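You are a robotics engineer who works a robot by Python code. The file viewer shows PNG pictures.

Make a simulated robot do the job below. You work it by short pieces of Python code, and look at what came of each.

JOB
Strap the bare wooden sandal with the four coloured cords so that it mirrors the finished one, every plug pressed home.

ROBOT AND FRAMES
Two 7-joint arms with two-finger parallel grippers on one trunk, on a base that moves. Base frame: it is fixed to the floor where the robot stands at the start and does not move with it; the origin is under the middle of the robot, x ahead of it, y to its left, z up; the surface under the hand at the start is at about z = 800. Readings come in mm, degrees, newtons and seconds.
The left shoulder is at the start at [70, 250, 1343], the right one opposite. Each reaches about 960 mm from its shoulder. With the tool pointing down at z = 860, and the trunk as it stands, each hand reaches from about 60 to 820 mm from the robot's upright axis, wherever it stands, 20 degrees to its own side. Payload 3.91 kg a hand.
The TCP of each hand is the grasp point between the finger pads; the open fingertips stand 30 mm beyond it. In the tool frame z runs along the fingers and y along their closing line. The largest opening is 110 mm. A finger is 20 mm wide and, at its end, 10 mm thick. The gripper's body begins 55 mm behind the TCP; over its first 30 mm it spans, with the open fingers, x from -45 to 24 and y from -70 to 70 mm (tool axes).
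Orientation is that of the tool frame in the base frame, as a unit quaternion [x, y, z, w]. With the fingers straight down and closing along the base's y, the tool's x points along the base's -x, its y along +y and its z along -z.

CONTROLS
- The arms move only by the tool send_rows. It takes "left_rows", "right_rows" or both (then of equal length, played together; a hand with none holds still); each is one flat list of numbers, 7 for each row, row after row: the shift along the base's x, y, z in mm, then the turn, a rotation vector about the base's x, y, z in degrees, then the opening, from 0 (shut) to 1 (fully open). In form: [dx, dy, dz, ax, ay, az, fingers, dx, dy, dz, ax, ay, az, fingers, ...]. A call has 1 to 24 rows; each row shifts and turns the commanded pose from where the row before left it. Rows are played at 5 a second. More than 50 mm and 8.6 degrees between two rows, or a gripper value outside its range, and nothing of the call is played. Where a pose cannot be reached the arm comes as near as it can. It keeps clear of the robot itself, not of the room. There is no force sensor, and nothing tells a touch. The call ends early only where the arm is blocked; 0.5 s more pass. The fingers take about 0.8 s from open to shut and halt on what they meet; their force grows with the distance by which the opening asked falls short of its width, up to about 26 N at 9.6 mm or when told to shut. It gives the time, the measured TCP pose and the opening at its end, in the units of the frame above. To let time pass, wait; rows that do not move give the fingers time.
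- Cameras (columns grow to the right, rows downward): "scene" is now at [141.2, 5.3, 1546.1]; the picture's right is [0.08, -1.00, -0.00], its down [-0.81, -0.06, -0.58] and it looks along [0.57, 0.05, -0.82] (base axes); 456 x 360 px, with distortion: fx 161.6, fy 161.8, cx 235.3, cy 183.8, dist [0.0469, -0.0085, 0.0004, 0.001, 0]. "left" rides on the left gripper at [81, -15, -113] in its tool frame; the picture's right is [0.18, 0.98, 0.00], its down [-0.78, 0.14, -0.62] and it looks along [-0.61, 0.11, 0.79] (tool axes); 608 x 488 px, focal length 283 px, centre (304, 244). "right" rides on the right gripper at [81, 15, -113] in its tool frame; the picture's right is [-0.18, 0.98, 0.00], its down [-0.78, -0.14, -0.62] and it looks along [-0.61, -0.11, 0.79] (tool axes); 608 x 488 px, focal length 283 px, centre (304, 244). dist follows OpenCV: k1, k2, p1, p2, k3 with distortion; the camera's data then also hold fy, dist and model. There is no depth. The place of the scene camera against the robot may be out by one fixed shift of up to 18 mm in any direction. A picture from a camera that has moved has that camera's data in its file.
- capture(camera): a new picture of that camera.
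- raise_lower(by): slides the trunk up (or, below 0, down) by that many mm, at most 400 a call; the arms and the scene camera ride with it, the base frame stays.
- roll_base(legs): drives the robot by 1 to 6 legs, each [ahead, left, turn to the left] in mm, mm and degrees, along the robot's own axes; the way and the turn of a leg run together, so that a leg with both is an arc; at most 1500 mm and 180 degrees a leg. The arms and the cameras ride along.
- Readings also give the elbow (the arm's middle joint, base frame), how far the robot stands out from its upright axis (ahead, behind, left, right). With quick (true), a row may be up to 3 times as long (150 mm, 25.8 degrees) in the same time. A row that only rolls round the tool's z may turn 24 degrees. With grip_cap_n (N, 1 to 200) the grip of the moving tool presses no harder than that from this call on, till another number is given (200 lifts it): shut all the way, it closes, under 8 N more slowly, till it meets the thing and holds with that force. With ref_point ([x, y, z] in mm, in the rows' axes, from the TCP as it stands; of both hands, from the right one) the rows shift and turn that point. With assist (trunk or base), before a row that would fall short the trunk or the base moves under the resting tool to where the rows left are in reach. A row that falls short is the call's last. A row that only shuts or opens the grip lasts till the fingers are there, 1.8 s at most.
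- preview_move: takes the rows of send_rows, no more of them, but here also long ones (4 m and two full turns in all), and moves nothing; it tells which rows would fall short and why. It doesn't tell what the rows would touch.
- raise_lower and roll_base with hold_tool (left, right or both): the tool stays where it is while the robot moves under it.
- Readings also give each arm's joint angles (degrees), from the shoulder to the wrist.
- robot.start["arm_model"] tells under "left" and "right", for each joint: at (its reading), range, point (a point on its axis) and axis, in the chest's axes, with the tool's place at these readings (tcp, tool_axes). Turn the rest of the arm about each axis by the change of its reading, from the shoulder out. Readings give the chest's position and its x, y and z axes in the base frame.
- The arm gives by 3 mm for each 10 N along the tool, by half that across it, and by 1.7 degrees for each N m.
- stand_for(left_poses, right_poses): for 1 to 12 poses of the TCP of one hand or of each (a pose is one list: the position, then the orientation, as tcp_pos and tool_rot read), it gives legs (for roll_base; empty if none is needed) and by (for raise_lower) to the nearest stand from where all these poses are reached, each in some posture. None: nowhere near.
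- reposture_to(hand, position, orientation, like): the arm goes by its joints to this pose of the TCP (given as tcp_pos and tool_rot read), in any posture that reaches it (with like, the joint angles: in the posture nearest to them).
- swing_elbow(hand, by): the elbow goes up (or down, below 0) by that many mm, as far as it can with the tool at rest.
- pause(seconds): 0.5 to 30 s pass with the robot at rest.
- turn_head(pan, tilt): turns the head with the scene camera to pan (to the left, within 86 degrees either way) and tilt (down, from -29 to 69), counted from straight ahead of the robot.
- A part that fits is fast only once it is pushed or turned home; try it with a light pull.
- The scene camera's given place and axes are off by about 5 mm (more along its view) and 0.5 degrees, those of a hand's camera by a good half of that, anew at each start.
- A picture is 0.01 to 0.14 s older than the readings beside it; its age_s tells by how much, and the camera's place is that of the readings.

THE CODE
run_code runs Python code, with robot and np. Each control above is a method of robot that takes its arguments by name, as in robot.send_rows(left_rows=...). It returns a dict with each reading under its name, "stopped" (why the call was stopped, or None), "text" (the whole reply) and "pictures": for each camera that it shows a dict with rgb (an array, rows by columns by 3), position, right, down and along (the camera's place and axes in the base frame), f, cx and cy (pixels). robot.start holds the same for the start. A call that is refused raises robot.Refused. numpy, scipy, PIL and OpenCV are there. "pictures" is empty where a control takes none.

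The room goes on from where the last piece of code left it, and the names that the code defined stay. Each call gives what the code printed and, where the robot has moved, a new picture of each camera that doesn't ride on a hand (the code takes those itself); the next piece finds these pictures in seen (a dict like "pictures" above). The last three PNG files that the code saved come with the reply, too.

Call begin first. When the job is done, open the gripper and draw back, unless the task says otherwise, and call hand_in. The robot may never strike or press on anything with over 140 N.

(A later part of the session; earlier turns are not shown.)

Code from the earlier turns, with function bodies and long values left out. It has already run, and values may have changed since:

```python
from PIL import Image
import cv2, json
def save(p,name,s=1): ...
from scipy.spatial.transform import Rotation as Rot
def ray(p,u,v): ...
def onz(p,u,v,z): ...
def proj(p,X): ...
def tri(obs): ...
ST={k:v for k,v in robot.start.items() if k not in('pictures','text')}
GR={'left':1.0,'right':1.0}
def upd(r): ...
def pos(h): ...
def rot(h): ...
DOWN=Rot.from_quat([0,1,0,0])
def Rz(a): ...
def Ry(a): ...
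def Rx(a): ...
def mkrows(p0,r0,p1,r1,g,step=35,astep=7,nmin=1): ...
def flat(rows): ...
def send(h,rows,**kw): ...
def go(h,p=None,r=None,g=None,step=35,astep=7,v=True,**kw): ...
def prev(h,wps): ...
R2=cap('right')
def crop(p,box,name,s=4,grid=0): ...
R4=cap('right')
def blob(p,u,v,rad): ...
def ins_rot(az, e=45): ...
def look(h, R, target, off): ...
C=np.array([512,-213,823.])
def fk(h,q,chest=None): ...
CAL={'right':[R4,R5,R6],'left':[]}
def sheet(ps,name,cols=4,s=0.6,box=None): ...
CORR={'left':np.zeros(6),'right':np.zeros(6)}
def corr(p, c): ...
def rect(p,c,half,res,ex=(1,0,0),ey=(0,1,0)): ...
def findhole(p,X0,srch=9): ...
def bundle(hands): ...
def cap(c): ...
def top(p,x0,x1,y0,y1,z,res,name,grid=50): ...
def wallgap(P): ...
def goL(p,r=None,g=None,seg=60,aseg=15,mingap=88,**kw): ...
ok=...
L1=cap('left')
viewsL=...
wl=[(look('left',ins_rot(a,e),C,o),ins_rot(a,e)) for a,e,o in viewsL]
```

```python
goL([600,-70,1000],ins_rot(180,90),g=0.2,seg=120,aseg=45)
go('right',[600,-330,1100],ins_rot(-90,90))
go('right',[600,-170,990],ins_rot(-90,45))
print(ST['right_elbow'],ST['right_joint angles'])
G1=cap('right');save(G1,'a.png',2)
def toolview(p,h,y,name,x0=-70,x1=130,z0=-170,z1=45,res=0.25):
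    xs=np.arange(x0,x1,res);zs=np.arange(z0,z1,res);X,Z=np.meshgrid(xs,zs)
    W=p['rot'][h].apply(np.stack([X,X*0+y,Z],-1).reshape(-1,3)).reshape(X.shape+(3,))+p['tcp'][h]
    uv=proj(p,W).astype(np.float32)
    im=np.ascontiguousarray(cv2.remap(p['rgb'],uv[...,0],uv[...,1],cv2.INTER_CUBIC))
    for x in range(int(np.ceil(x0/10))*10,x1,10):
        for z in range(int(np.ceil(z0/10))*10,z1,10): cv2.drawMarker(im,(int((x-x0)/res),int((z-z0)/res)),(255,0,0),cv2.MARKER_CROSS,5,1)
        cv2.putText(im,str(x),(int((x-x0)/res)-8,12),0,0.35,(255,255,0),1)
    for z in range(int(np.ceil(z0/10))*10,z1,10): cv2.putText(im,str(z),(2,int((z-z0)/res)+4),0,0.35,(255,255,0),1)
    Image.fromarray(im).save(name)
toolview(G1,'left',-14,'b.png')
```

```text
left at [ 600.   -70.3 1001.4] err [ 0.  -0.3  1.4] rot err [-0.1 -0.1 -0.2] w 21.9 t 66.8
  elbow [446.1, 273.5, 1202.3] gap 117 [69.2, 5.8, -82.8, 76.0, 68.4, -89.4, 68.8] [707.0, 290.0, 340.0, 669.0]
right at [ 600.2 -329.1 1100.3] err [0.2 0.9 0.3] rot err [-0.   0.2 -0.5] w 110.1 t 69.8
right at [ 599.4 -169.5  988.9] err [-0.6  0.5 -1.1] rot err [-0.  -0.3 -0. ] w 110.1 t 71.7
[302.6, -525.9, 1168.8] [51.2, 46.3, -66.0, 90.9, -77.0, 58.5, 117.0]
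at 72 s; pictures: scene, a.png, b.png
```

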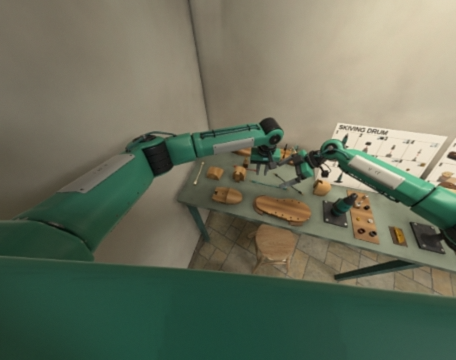

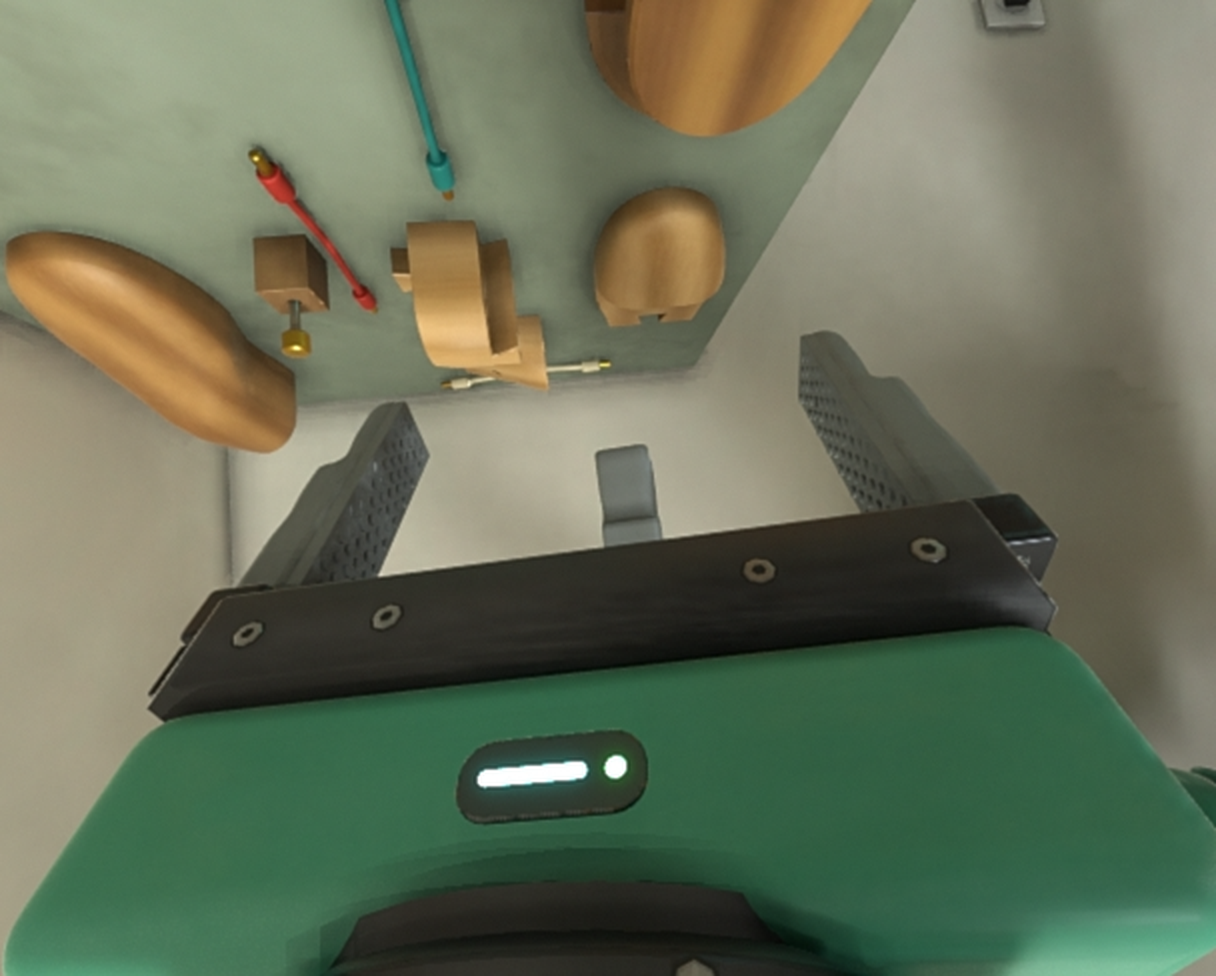

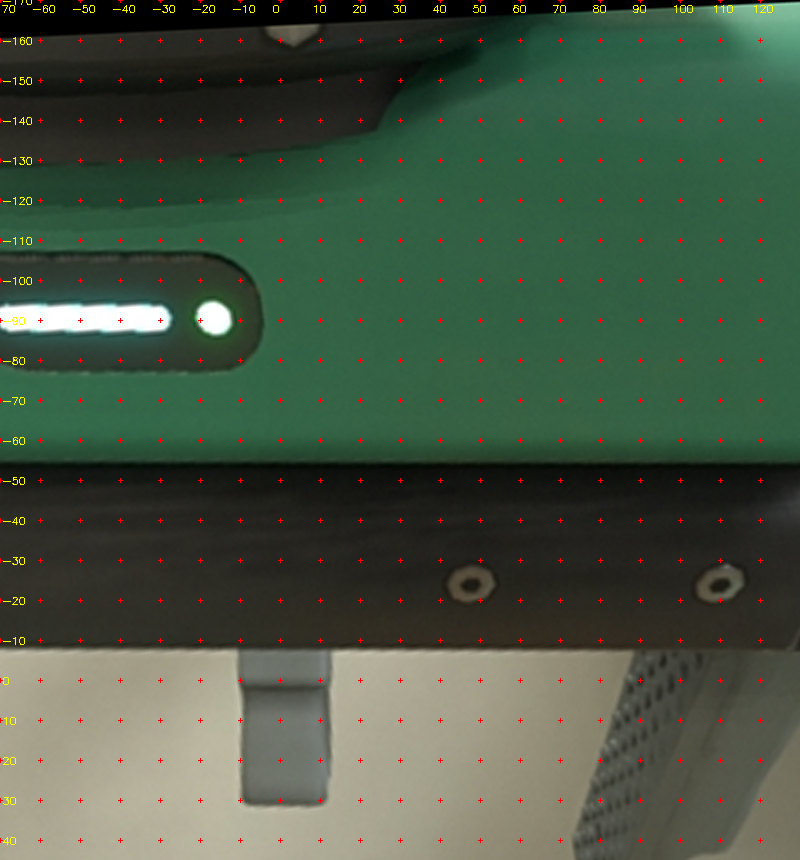

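```python
go('right',[590,-200,1090],ins_rot(-90,15))
print(ST['right_elbow'],ST['right_joint angles'])
G2=cap('right');save(G2,'a.png',2)
toolview(G2,'left',-20,'b.png',z0=-220,res=0.3)
```

```text
right at [ 589.7 -201.3 1091.5] err [-0.3 -1.3  1.5] rot err [ 0.1  0.  -0.1] w 110.1 t 73.2
[251.3, -547.8, 1150.5] [41.0, 50.6, -48.7, 91.0, -45.8, 61.7, 98.3]
at 73 s; pictures: scene, a.png, b.png
```

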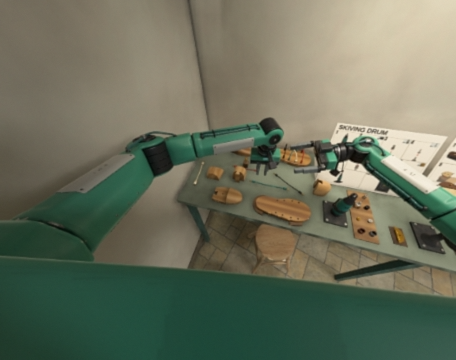

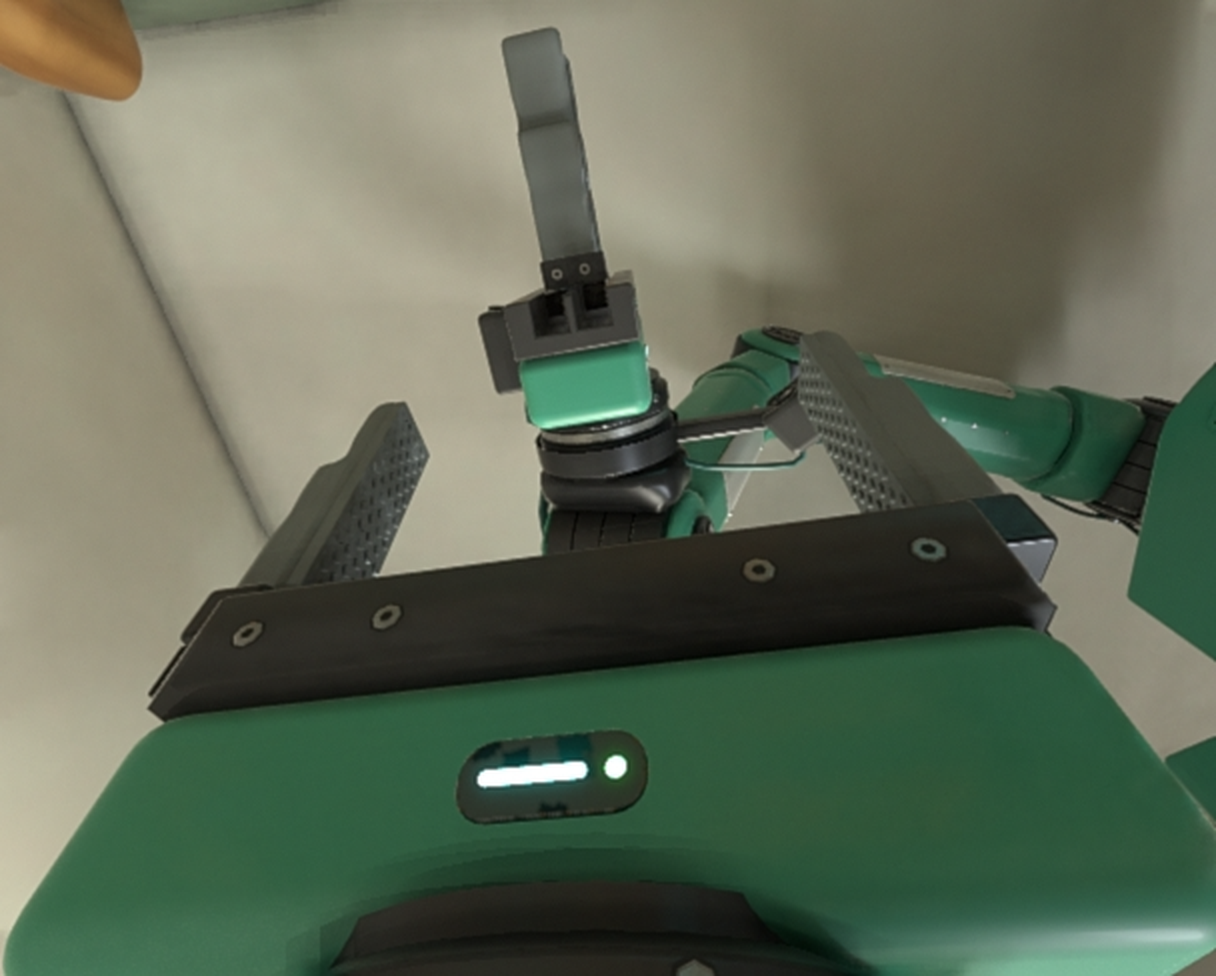

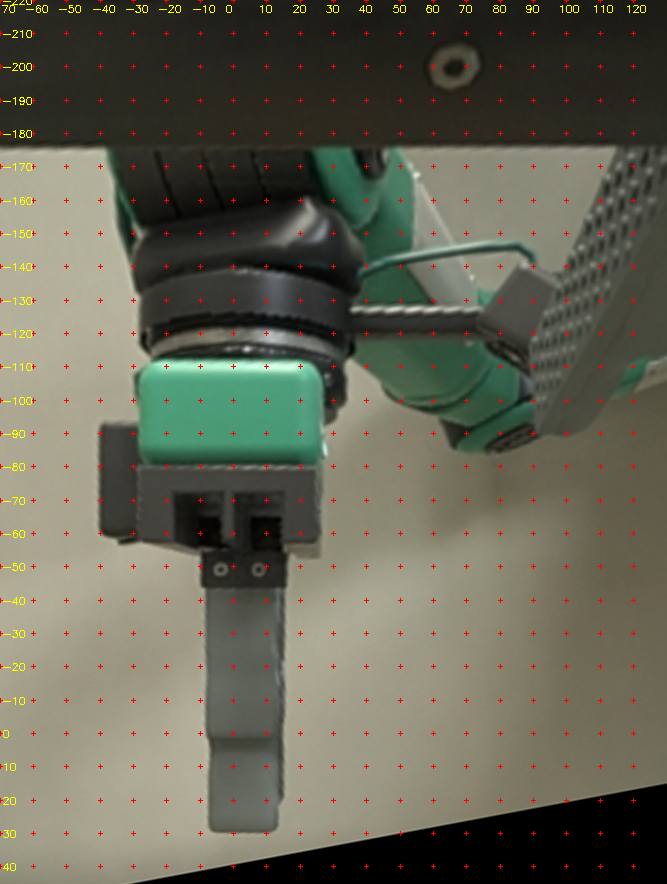

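```python
go('right',[600,-230,1060],ins_rot(-90,70))
r=upd(robot.swing_elbow(hand='left',by=-80));print(ST['left_elbow'],wallgap(ST['left_elbow']))
goL([560,60,1020],ins_rot(180,90),g=0.3)
go('right',[680,-220,1020],ins_rot(-20,90))
go('right',[700,-210,920],ins_rot(47,90),g=0.6)
print(ST['right_elbow'],ST['right_joint angles'])
B1=cap('right');save(B1,'a.png',2)
go('right',[690,-225,900],ins_rot(47,115))
print(ST['right_elbow'],ST['right_joint angles'])
B2=cap('right');save(B2,'b.png',2)
```

```text
right at [ 601.1 -228.5 1060.2] err [1.1 1.5 0.2] rot err [0.  0.1 0.2] w 110.1 t 75.3
[403.8, 240.5, 1125.4] 156.727584
STOPPED stopped in row 2 (left hand): the arm was blocked; the commanded pose is now the measured one t: 78.2
left_tcp_pos: [576.8, -4.7, 1012.7]
left_tool_rot: [0.002, 1.0, -0.001, 0.001]
left_gripper_width: 32.3
left_joint angles: [55.1, 12.2, -63.6, 89.0, 54.3, -103.9, 63.7]
left_elbow: [398.4, 314.5, 1125.1]
right_tcp_pos: [601.0, -228.3, 1060.6]
right_tool_rot: [0.698, -0.695, -0.125, -0.123]
right_gripper_width: 110.1
right_joint angles: [65.9, 49.6, -71.8, 97.5, -91.0, 77.3, 133.6]
right_elbow: [323.0, -541.9, 1239.5]
left joints allow a turn about the tool's z of: [240.0, -120.0]
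trunk travel left (down, up): [-779.0, 161.0]
robot x, y, heading: [2.5, -4.1, -0.0]
stands out: [671.0, 290.0, 393.0, 626.0]
chest position: [6.1, -2.2, 1343.9]
chest axes: [[1.0, 0.0002, -0.0038], [-0.0002, 1.0, 0.0017], [0.0038, -0.0017, 1.0]]
head pan, tilt: [4.5, 54.6]
stopped in row 2 (left hand): the arm was blocked; the commanded pose is now the measured one
right at [ 680.8 -219.9 1020. ] err [0.8 0.1 0. ] rot err [-0.1  0.1  0.1] w 110.1 t 80.9
right at [ 700.  -209.7  920.4] err [0.  0.3 0.4] rot err [0.4 0.3 0.3] w 66.1 t 83.3
[407.3, -420.7, 1211.6] [68.8, 28.1, -88.1, 66.0, -103.7, 74.9, -7.9]
right at [ 689.9 -226.2  899.8] err [-0.1 -1.2 -0.2] rot err [ 0.1 -0.1 -0.6] w 66.1 t 84.5
[344.0, -493.7, 1185.4] [59.4, 40.3, -82.0, 78.7, -107.2, 48.7, -8.4]
at 84 s; pictures: scene, a.png, b.png
```

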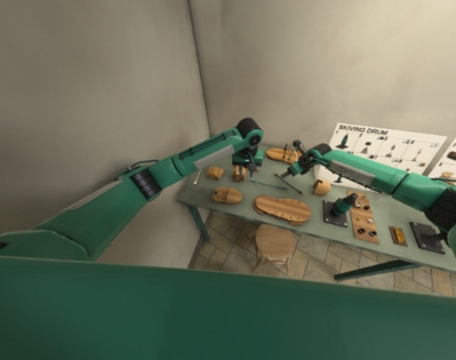

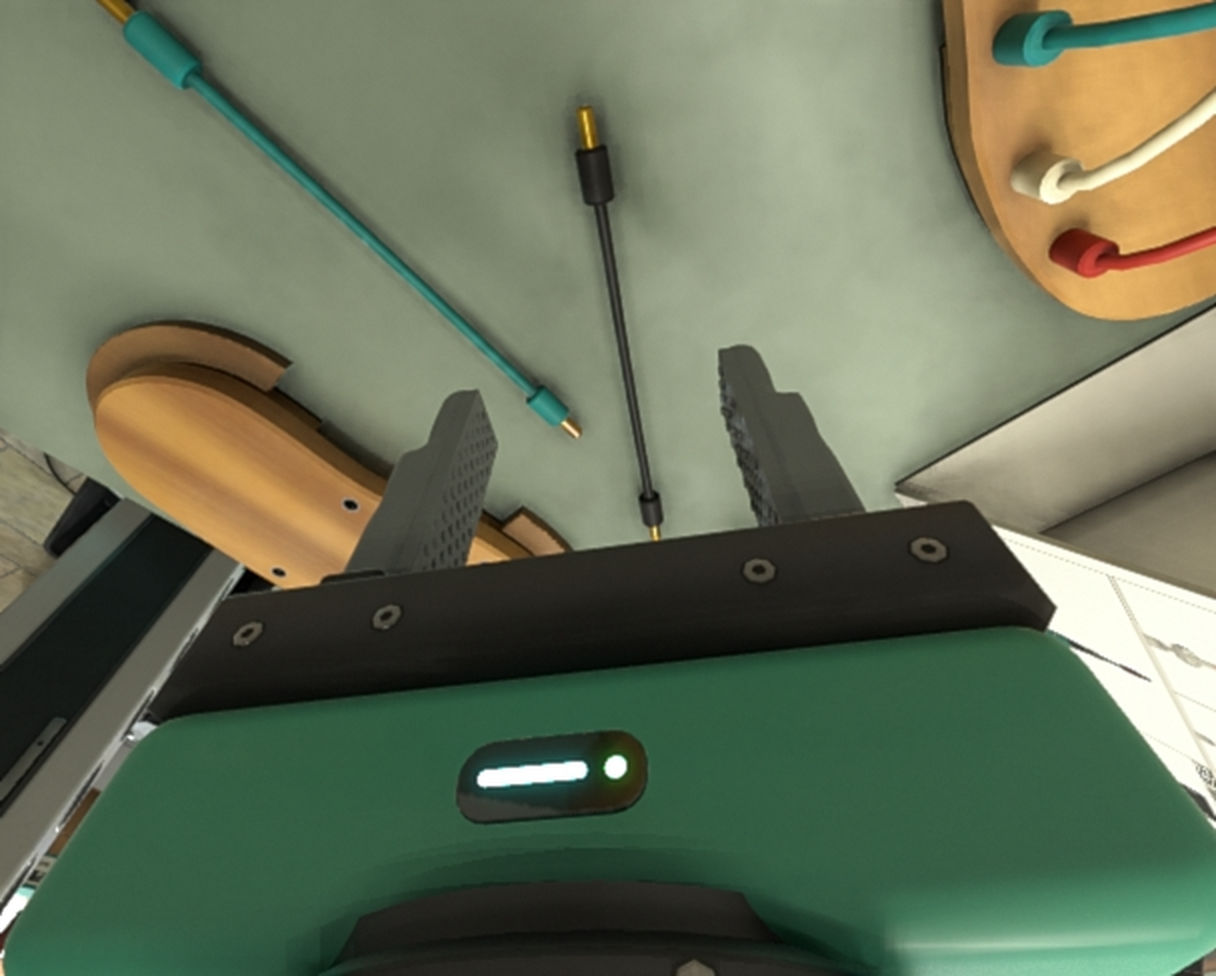

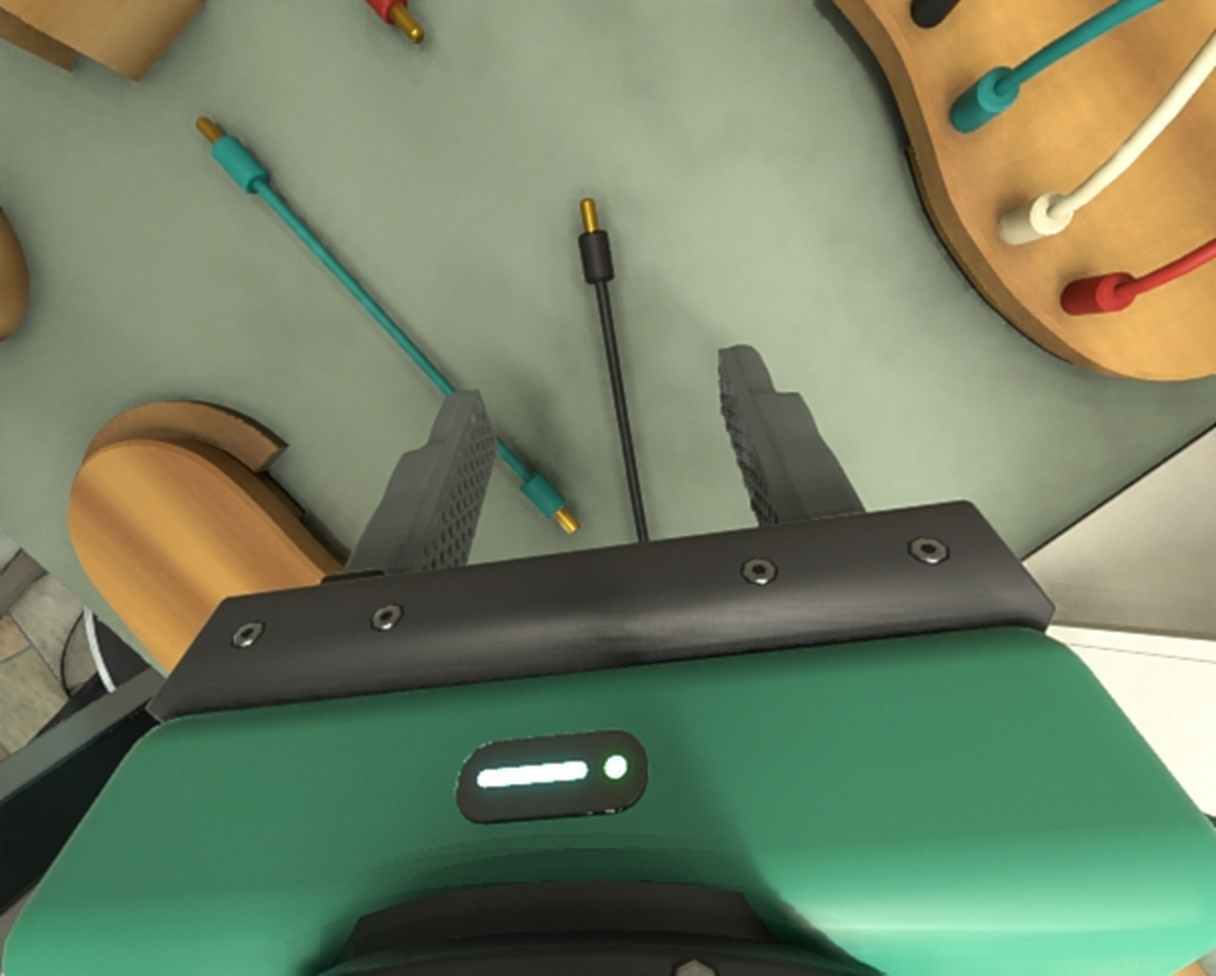

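```python
print(ST['left_elbow'],ST['stands out'])
r=upd(robot.swing_elbow(hand='left',by=-60));print(r['stopped'],ST['left_elbow'],wallgap(ST['left_elbow']),ST['left_joint angles'],ST['stands out'],pos('left'))
crop(B1,(270,40,330,120),'a.png',10,10)
crop(B2,(270,85,330,165),'b.png',10,10)
```

```text
[398.4, 314.5, 1125.1] [737.0, 290.0, 393.0, 573.0]
None [359.4, 267.6, 1068.4] 137.925312 [44.1, 4.8, -47.5, 88.9, 37.5, -114.0, 53.3] [738.0, 290.0, 343.0, 573.0] [ 576.6   -5.1 1012.8]
at 85 s; pictures: scene, a.png, b.png
```

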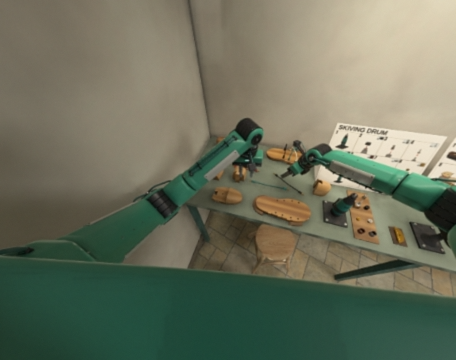

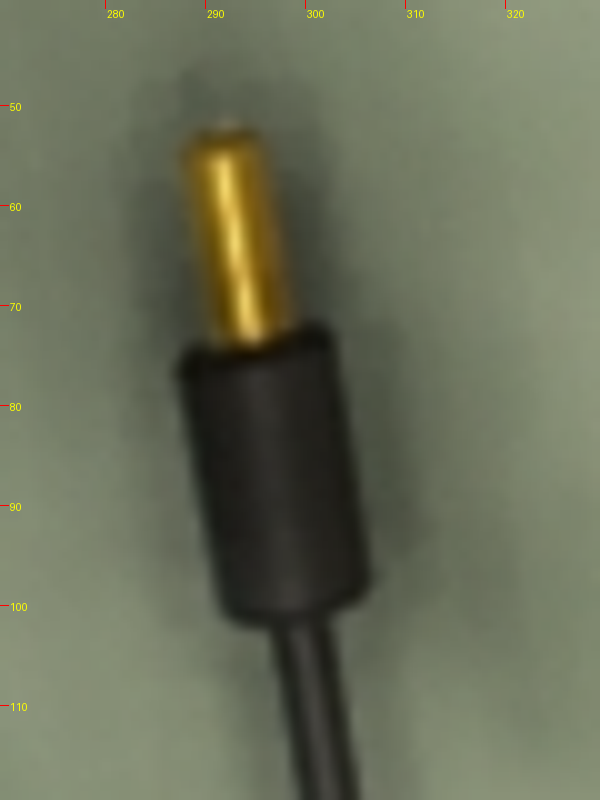

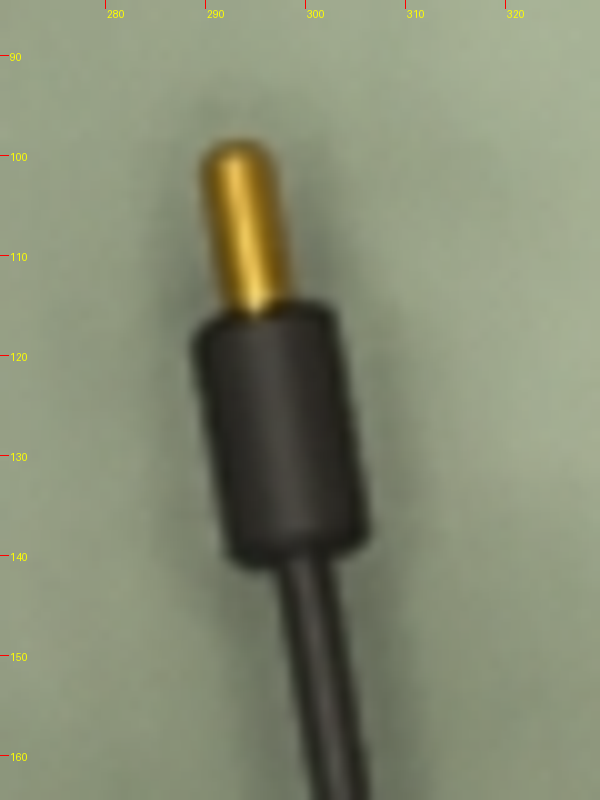

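```python
R4c=corr(R4,CORR['right']);R2c=corr(R2,CORR['right'])
with np.printoptions(precision=2):
    t=tri([(B1,291.7,53),(B2,293,99.3),(R4c,344,217.4)]);print(t)
    b=tri([(B1,295,73.8),(B2,295.9,116.6),(R4c,336.6,213.5)]);print(b)
    c=tri([(B1,299.2,99.3),(B2,299.4,139.8),(R4c,325.8,206.8)]);print(c)
    print(np.linalg.norm(t[0]-b[0]),np.linalg.norm(c[0]-b[0]))
    print('barrel dia',np.linalg.norm(onz(B1,288.8,86.5,806)-onz(B1,304.7,84.5,806)),'pin',np.linalg.norm(onz(B1,289,64,806)-onz(B1,297.6,63,806)),'cord',np.linalg.norm(onz(B1,298.3,110,804)-onz(B1,304.2,109.3,804)))
PL,BL,BR,PR=13.,17.,5.6,3.0
def perp(d):
    a=np.cross(d,[0,0,1.]) if abs(d[2])<0.9 else np.cross(d,[1.,0,0]);a/=np.linalg.norm(a);return a,np.cross(d,a)
def circ(c,d,r):
    a,b=perp(d);t=np.linspace(0,2*np.pi,33)[:,None];return c+r*(np.cos(t)*a+np.sin(t)*b)
def plugcurves(B,d):
    d=np.array(d,float)/np.linalg.norm(d)
    return [circ(B,d,BR),circ(B-BL*d,d,BR),circ(B+(PL-0.7)*d,d,PR),np.array([B-BL*d,B+PL*d])]
def zoom(p,X,half=30,s=8,curves=(),col=(255,0,255),grid=10,flip=False):
    X=np.array(X,float);uv=proj(p,X) if len(X)==3 else X
    u0,v0=int(round(uv[0]))-half,int(round(uv[1]))-half
    im=np.array(Image.fromarray(p['rgb']).crop((u0,v0,u0+2*half,v0+2*half)).resize((2*half*s,2*half*s),Image.BICUBIC))
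    for c in curves:
        q=(proj(p,c)-[u0,v0]+0.5)*s-0.5
        cv2.polylines(im,[np.round(q*16).astype(np.int32)],False,col,1,cv2.LINE_AA,4)
    if grid:
        for u in range((u0//grid+1)*grid,u0+2*half,grid):
            x=int((u-u0+.5)*s);cv2.line(im,(x,0),(x,8),(255,0,0));cv2.putText(im,str(u),(x-12,20),0,0.4,(255,255,0),1)
        for v in range((v0//grid+1)*grid,v0+2*half,grid):
            y=int((v-v0+.5)*s);cv2.line(im,(0,y),(8,y),(255,0,0));cv2.putText(im,str(v),(10,y+4),0,0.4,(255,255,0),1)
    return im
def hcat(ims,name):
    h=max(i.shape[0] for i in ims)
    Image.fromarray(np.hstack([np.pad(i,((0,h-i.shape[0]),(0,4),(0,0))) for i in ims])).save(name)
d=t[0]-c[0];d/=np.linalg.norm(d);print(d*100)
hcat([zoom(p,b[0],curves=plugcurves(b[0],d)) for p in(B1,B2,R4c)],'a.png')
```

```text
(array([ 746.44, -164.83,  804.75]), [array([-1.2, -0. ]), array([ 0.2, -1.1]), array([-0.7, -0.1])])
(array([ 738.04, -173.88,  805.91]), [array([-1.1,  0.2]), array([ 0.1, -1.4]), array([-0.8, -0.1])])
(array([ 726.49, -186.09,  804.9 ]), [array([-1.1,  0.4]), array([ 0.4, -1.3]), array([-0.7, -0.1])])
12.398606909998655 16.836424076978474
barrel dia 11.493047675643457 pin 5.960999146431484 cord 4.504366318798187
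[68.4 72.9 -0.5]
at 85 s; pictures: a.png
```

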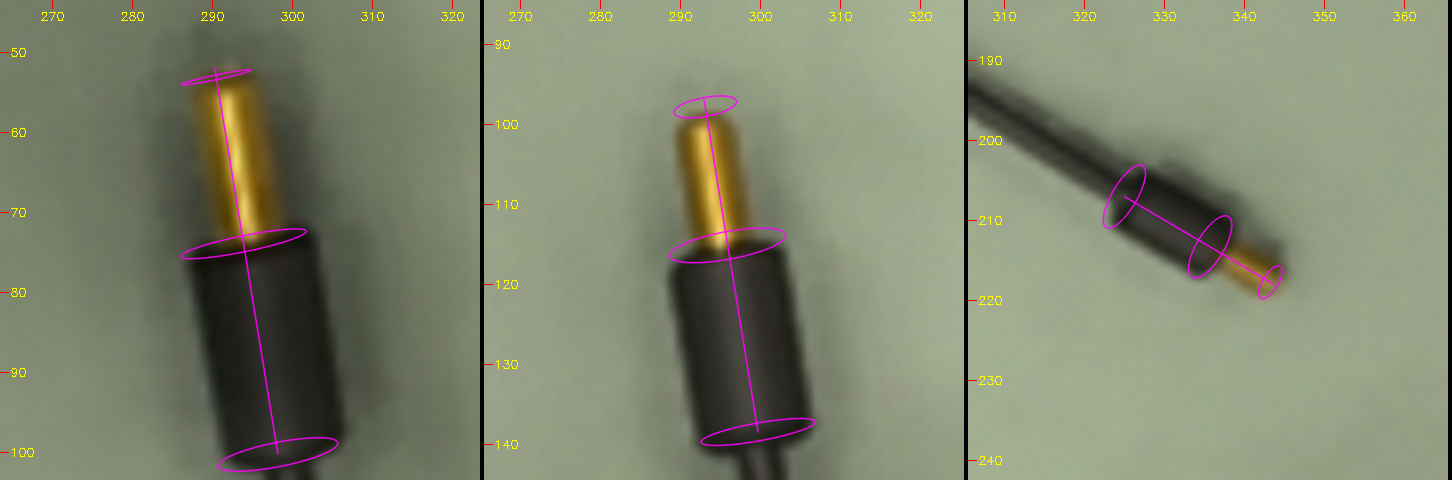

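```python
PL=12.2
def segd(a,b,c,d):
    t=np.linspace(0,1,40)[:,None];P=a+(b-a)*t;Q=c+(d-c)*t
    return np.min(np.linalg.norm(P[:,None]-Q[None],axis=2))
DR=(np.array([514,-439,800.]),np.array([514,-439,976.]))
def clear(h):
    pts,_=fk(h,ST[h+'_joint angles'])
    return dict(elbow=pts[3].round(),wrist=pts[5].round(),drill_fore=round(segd(pts[3],pts[5],*DR)),drill_hand=round(segd(pts[5],pts[7],*DR)),wall=round(wallgap(pts[3])),q=ST[h+'_joint angles'])
print(clear('right'))
r=upd(robot.swing_elbow(hand='right',by=70));print(r['stopped'],clear('right'))
def pickpose(B,az,e,sB,zc=800.8):
    # B: centre of the barrel's pin-side face; corner C1 at height zc, sB behind B
    R=ins_rot(az,e+90);a=np.array([np.cos(np.radians(az)),np.sin(np.radians(az)),0])
    C1=np.array([B[0],B[1],zc])-sB*a
    return C1-R.apply([-10,0,30]),R
Bk=b[0].copy();azk=np.degrees(np.arctan2(d[1],d[0]));print(azk)
P,R=pickpose(Bk,azk,50,13.6);print(P)
print(prev('right',[(P+[0,0,40],R),(P,R)]))
go('right',P+[0,0,60],R,g=0.25);print(clear('right'))
go('right',P+[0,0,25],R);print(clear('right'))
B3=cap('right');save(B3,'a.png',2)
hcat([zoom(B3,Bk,50,8,plugcurves(Bk,d))],'b.png')
```

```text
{'elbow': array([ 346., -493., 1185.]), 'wrist': array([ 630., -282., 1075.]), 'drill_fore': 160, 'drill_hand': 218, 'wall': 889, 'q': [59.4, 40.3, -82.0, 78.6, -107.0, 48.7, -8.5]}
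None {'elbow': array([ 381., -488., 1258.]), 'wrist': array([ 629., -284., 1075.]), 'drill_fore': 185, 'drill_hand': 217, 'wall': 878, 'q': [75.6, 39.1, -108.9, 78.5, -94.1, 35.3, -4.8]}
46.80880521437882
[ 717.4 -195.9  827.7]
every row is in reach
right at [ 716.3 -194.1  886.6] err [-1.1  1.8 -1.1] rot err [-0.   0.1  0.3] w 27.3 t 88.3
{'elbow': array([ 351., -492., 1192.]), 'wrist': array([ 612., -300., 1013.]), 'drill_fore': 123, 'drill_hand': 174, 'wall': 887, 'q': [61.7, 39.9, -95.4, 74.4, -81.4, 13.3, -29.2]}
right at [ 716.3 -196.9  853.7] err [-1.1 -1.   1. ] rot err [ 0.1  0.  -0.2] w 27.3 t 88.9
{'elbow': array([ 344., -480., 1162.]), 'wrist': array([ 612., -302.,  979.]), 'drill_fore': 100, 'drill_hand': 169, 'wall': 876, 'q': [56.2, 37.7, -90.4, 69.4, -76.6, 13.8, -38.4]}
at 89 s; pictures: scene, a.png, b.png
```

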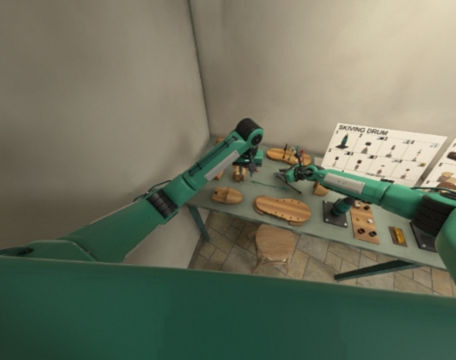

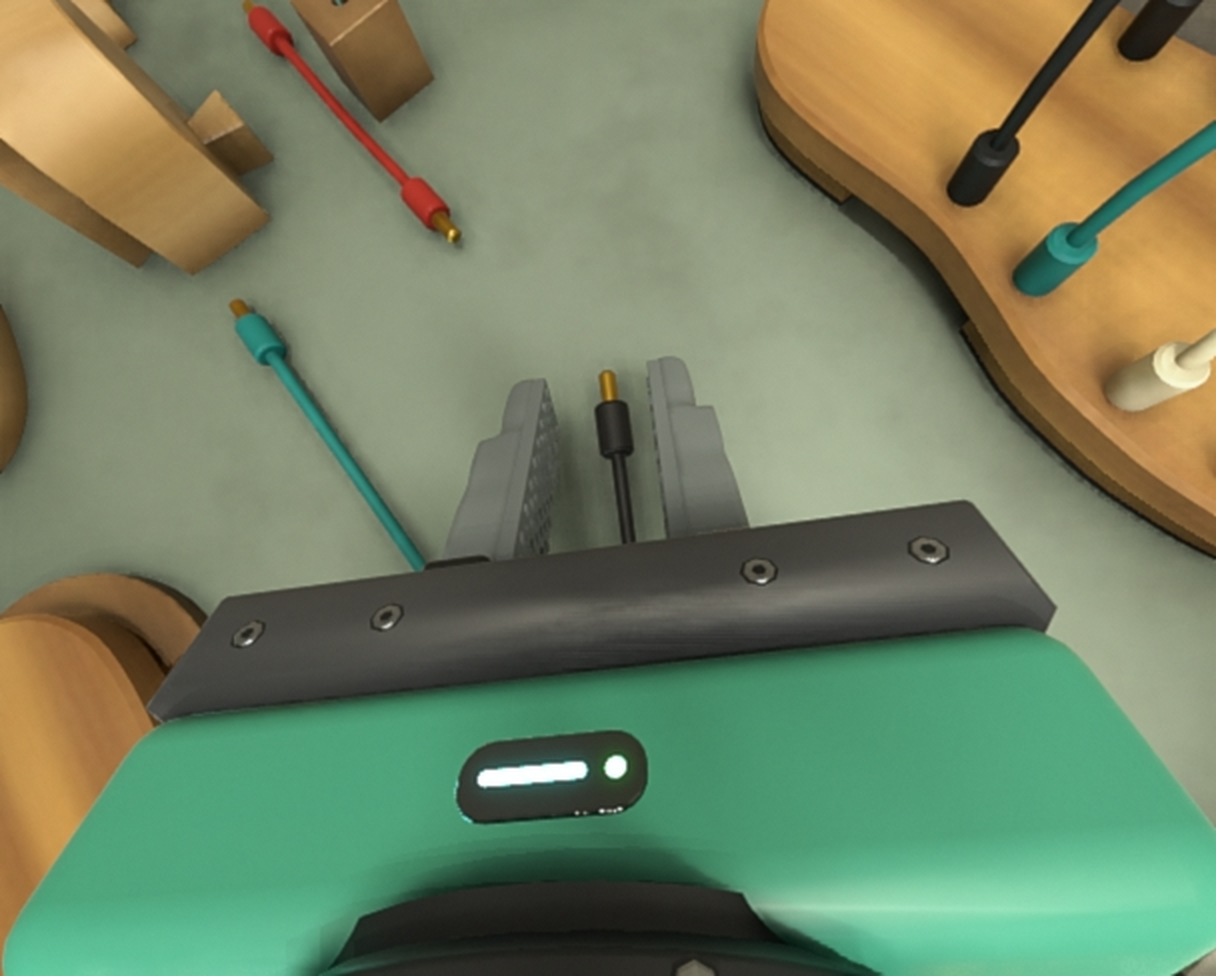

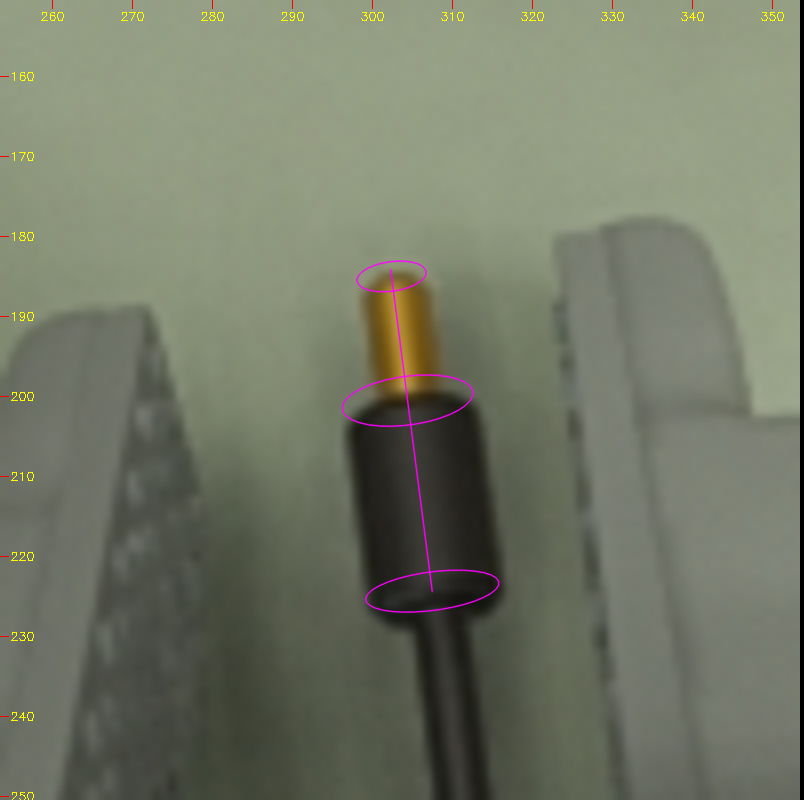

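```python
CMD={}
def sync(h): CMD[h]=(pos(h),rot(h))
sync('left');sync('right')
def go(h,p=None,r=None,g=None,step=35,astep=7,v=True,nmin=1,**kw):
    if g is not None: GR[h]=g
    p0,r0=CMD[h]
    p=p0 if p is None else np.array(p,float); r=r0 if r is None else r
    res=send(h,mkrows(p0,r0,p,r,GR[h],step,astep,nmin),**kw)
    CMD[h]=(p,r)
    if res['stopped'] or 'short' in res['text']:
        print('!!',res['text'][-300:]);sync(h)
    if v: print(h,'at',pos(h),'err',pos(h)-p,'rot err',(rot(h)*r.inv()).as_rotvec(degrees=True),'w',ST[h+'_gripper_width'],'t',ST['t'])
    return res
def rel(h,dp,**kw): return go(h,CMD[h][0]+np.array(dp,float),**kw)
def grip(h,g,**kw): return go(h,g=g,**kw)
Bk=onz(B3,304.9,201.8,805.6);print(Bk)
P,R=pickpose(Bk,azk,50,13.6)
go('right',P+[0,0,6],R,step=10);print(clear('right'))
go('right',P,R,step=3)
B4=cap('right')
grip('right',0)
B5=cap('right')
rel('right',[0,0,25],step=10)
B6=cap('right')
hcat([zoom(p,(303,205),40,6) for p in(B4,B5,B6)],'a.png')
print(clear('right'))
```

```text
[ 737.7 -174.5  805.6]
right at [ 717.9 -195.8  834.1] err [0.9 0.7 0.4] rot err [-0.4 -0.  -0.2] w 27.3 t 90.4
{'elbow': array([ 340., -469., 1146.]), 'wrist': array([ 614., -301.,  961.]), 'drill_fore': 92, 'drill_hand': 170, 'wall': 866, 'q': [53.5, 35.9, -87.6, 65.9, -74.6, 14.7, -43.3]}
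right at [ 718.4 -196.4  827.4] err [ 1.4  0.1 -0.3] rot err [-0.3  0.  -0.2] w 27.3 t 91.1
right at [ 718.5 -196.3  826.9] err [ 1.5  0.2 -0.8] rot err [-0.3  0.  -0.3] w 10.4 t 91.7
right at [ 718.5 -196.5  853.6] err [1.5 0.  0.9] rot err [-0.4 -0.  -0.2] w 10.4 t 92.6
{'elbow': array([ 345., -478., 1162.]), 'wrist': array([ 614., -301.,  979.]), 'drill_fore': 101, 'drill_hand': 170, 'wall': 874, 'q': [56.4, 37.4, -90.6, 68.9, -77.2, 14.1, -37.9]}
at 93 s; pictures: scene, a.png
```

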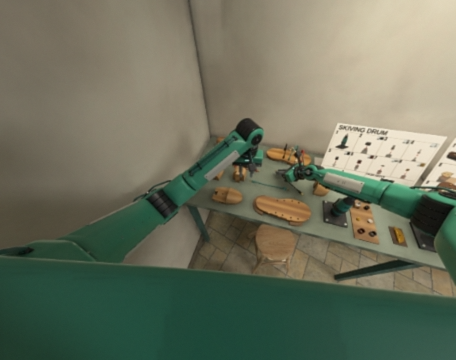

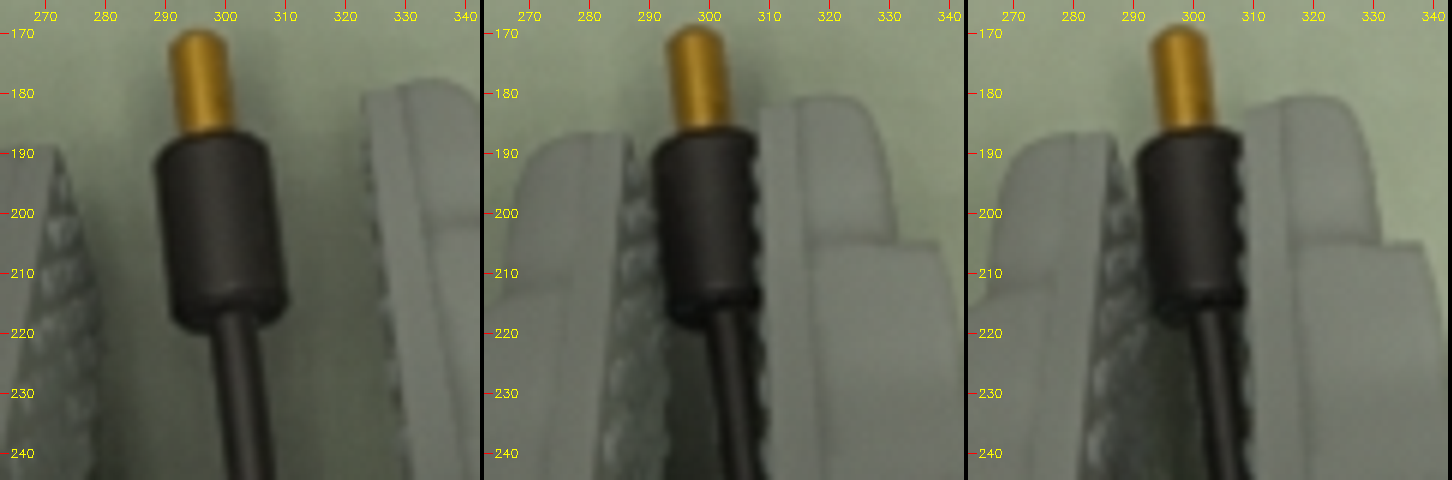

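```python
go('right',[720,-200,1000],step=20)
S1=cap('scene');B7=cap('right')
a=zoom(S1,pos('right'),50,7)
upd(robot.turn_head(pan=-70,tilt=60));S2=cap('scene');save(S2,'b.png',3)
upd(robot.turn_head(pan=-20,tilt=54.6))
hcat([a,np.array(Image.fromarray(B7['rgb']))],'a.png')
sheet([CAL['right'][7],CAL['right'][9],CAL['left'][6],CAL['left'][8]],'c.png',2,1.1,(0,0,608,320))
```

```text
right at [ 721.7 -200.5 1000.9] err [ 1.7 -0.5  0.9] rot err [-0.3  0.1 -0.2] w 10.4 t 94.9
at 99 s; pictures: scene, b.png, a.png, c.png
```

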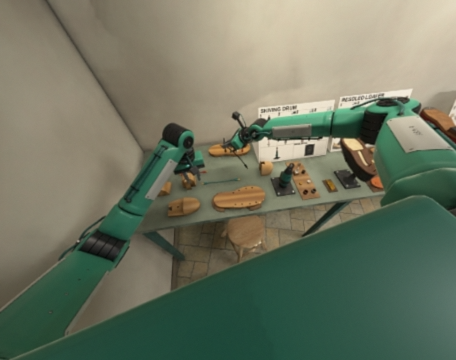

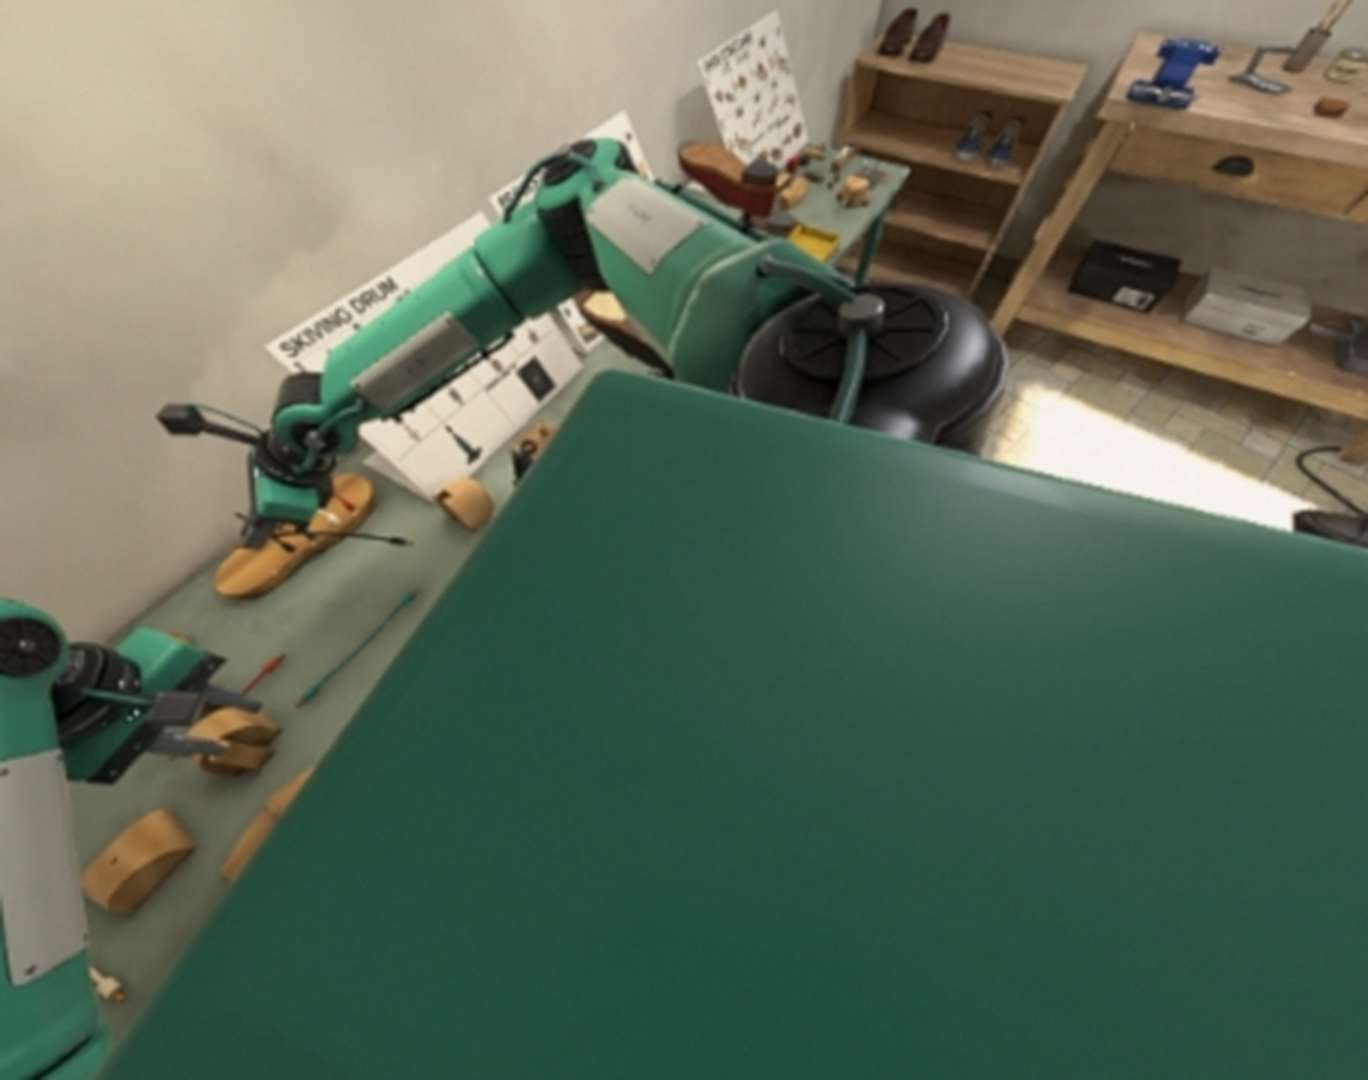

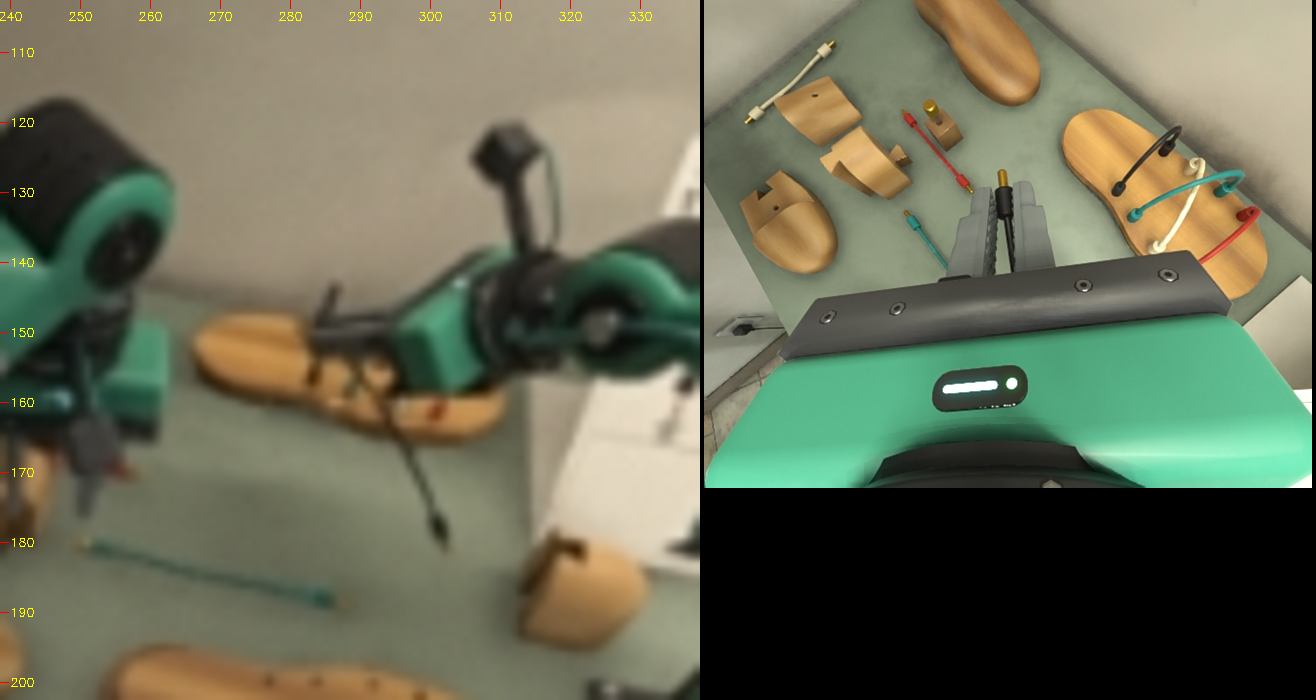

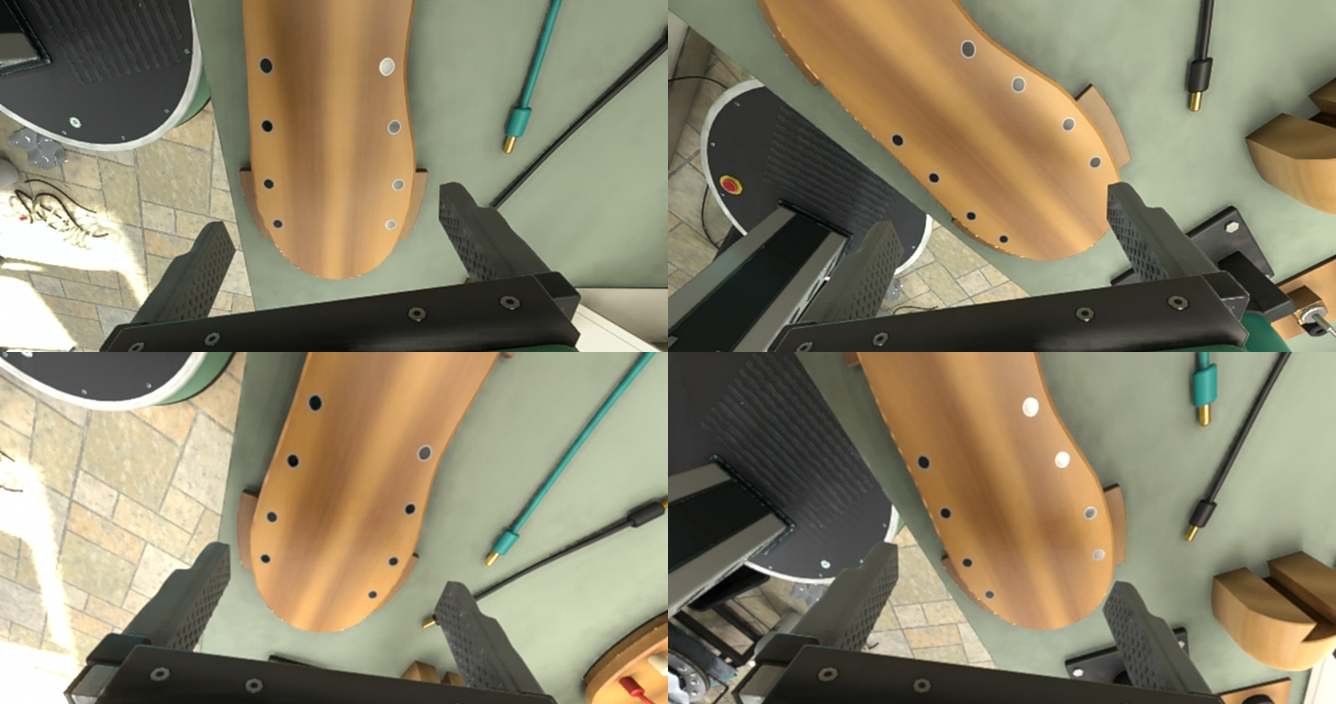

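```python
def goL(p,r=None,g=None,mingap=112,**kw):
    p0,r0=CMD['left'];p=np.array(p,float);r=r0 if r is None else r
    rv=(r*r0.inv()).as_rotvec(degrees=True)
    w0=p0+r0.apply([0,0,-190]);w1=p+r.apply([0,0,-190])
    L=max(np.linalg.norm(p-p0),np.linalg.norm(w1-w0),np.linalg.norm(rv)*1.5,1e-6);s=0
    while s<1-1e-9:
        g0=wallgap(ST['left_elbow'])
        s=min(1,s+np.clip((g0-100)*0.7,8,200)/L)
        res=go('left',p0+(p-p0)*s,Rot.from_rotvec(rv*s,degrees=True)*r0,g,v=(s>=1),**kw)
        g1=wallgap(ST['left_elbow'])
        if res['stopped']: raise RuntimeError('left stopped')
        if g1<mingap and g1<g0-1: raise RuntimeError(('elbow near wall',ST['left_elbow'],g1))
    print('  L elbow',ST['left_elbow'],'gap',round(g1),ST['left_joint angles'])
    return True
go('right',[720,-260,1000],ins_rot(20,110))
goL([500,-110,1000],DOWN)
goL([420,-130,980],ins_rot(150,65))
go('right',[640,-220,980],ins_rot(-10,80))
go('right',[600,-190,950],ins_rot(-10,50))
print(clear('right'))
B8=cap('left');save(B8,'a.png',2);B9=cap('right');save(B9,'b.png',2)
```

```text
right at [ 722.2 -260.3  998.8] err [ 2.2 -0.3 -1.2] rot err [-0.4  0.2  0.3] w 10.4 t 100.2
left at [ 500.2 -108.7 1000.8] err [0.2 1.3 0.8] rot err [-0.1 -0.1  0.2] w 32.3 t 104.4
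  L elbow [399.6, 241.8, 1114.5] gap 156 [54.7, 1.9, -71.7, 89.8, 53.1, -103.4, 77.7]
left at [ 419.7 -126.5  980.3] err [-0.3  3.5  0.3] rot err [0.  0.3 0.3] w 32.3 t 109.0
  L elbow [392.8, 277.0, 1109.9] gap 123 [53.5, 7.0, -88.4, 110.1, 31.3, -89.8, 68.2]
right at [ 641.2 -219.   979.5] err [ 1.2  1.  -0.5] rot err [-0.1  0.4  0.1] w 10.4 t 110.9
right at [ 602.8 -188.6  951. ] err [2.8 1.4 1. ] rot err [0.2 0.4 0.1] w 10.4 t 112.4
{'elbow': array([ 433., -390., 1252.]), 'wrist': array([ 718., -209., 1099.]), 'drill_fore': 249, 'drill_hand': 265, 'wall': 772, 'q': [76.6, 23.4, -105.9, 57.7, -61.7, 95.1, 40.8]}
at 113 s; pictures: scene, a.png, b.png
```

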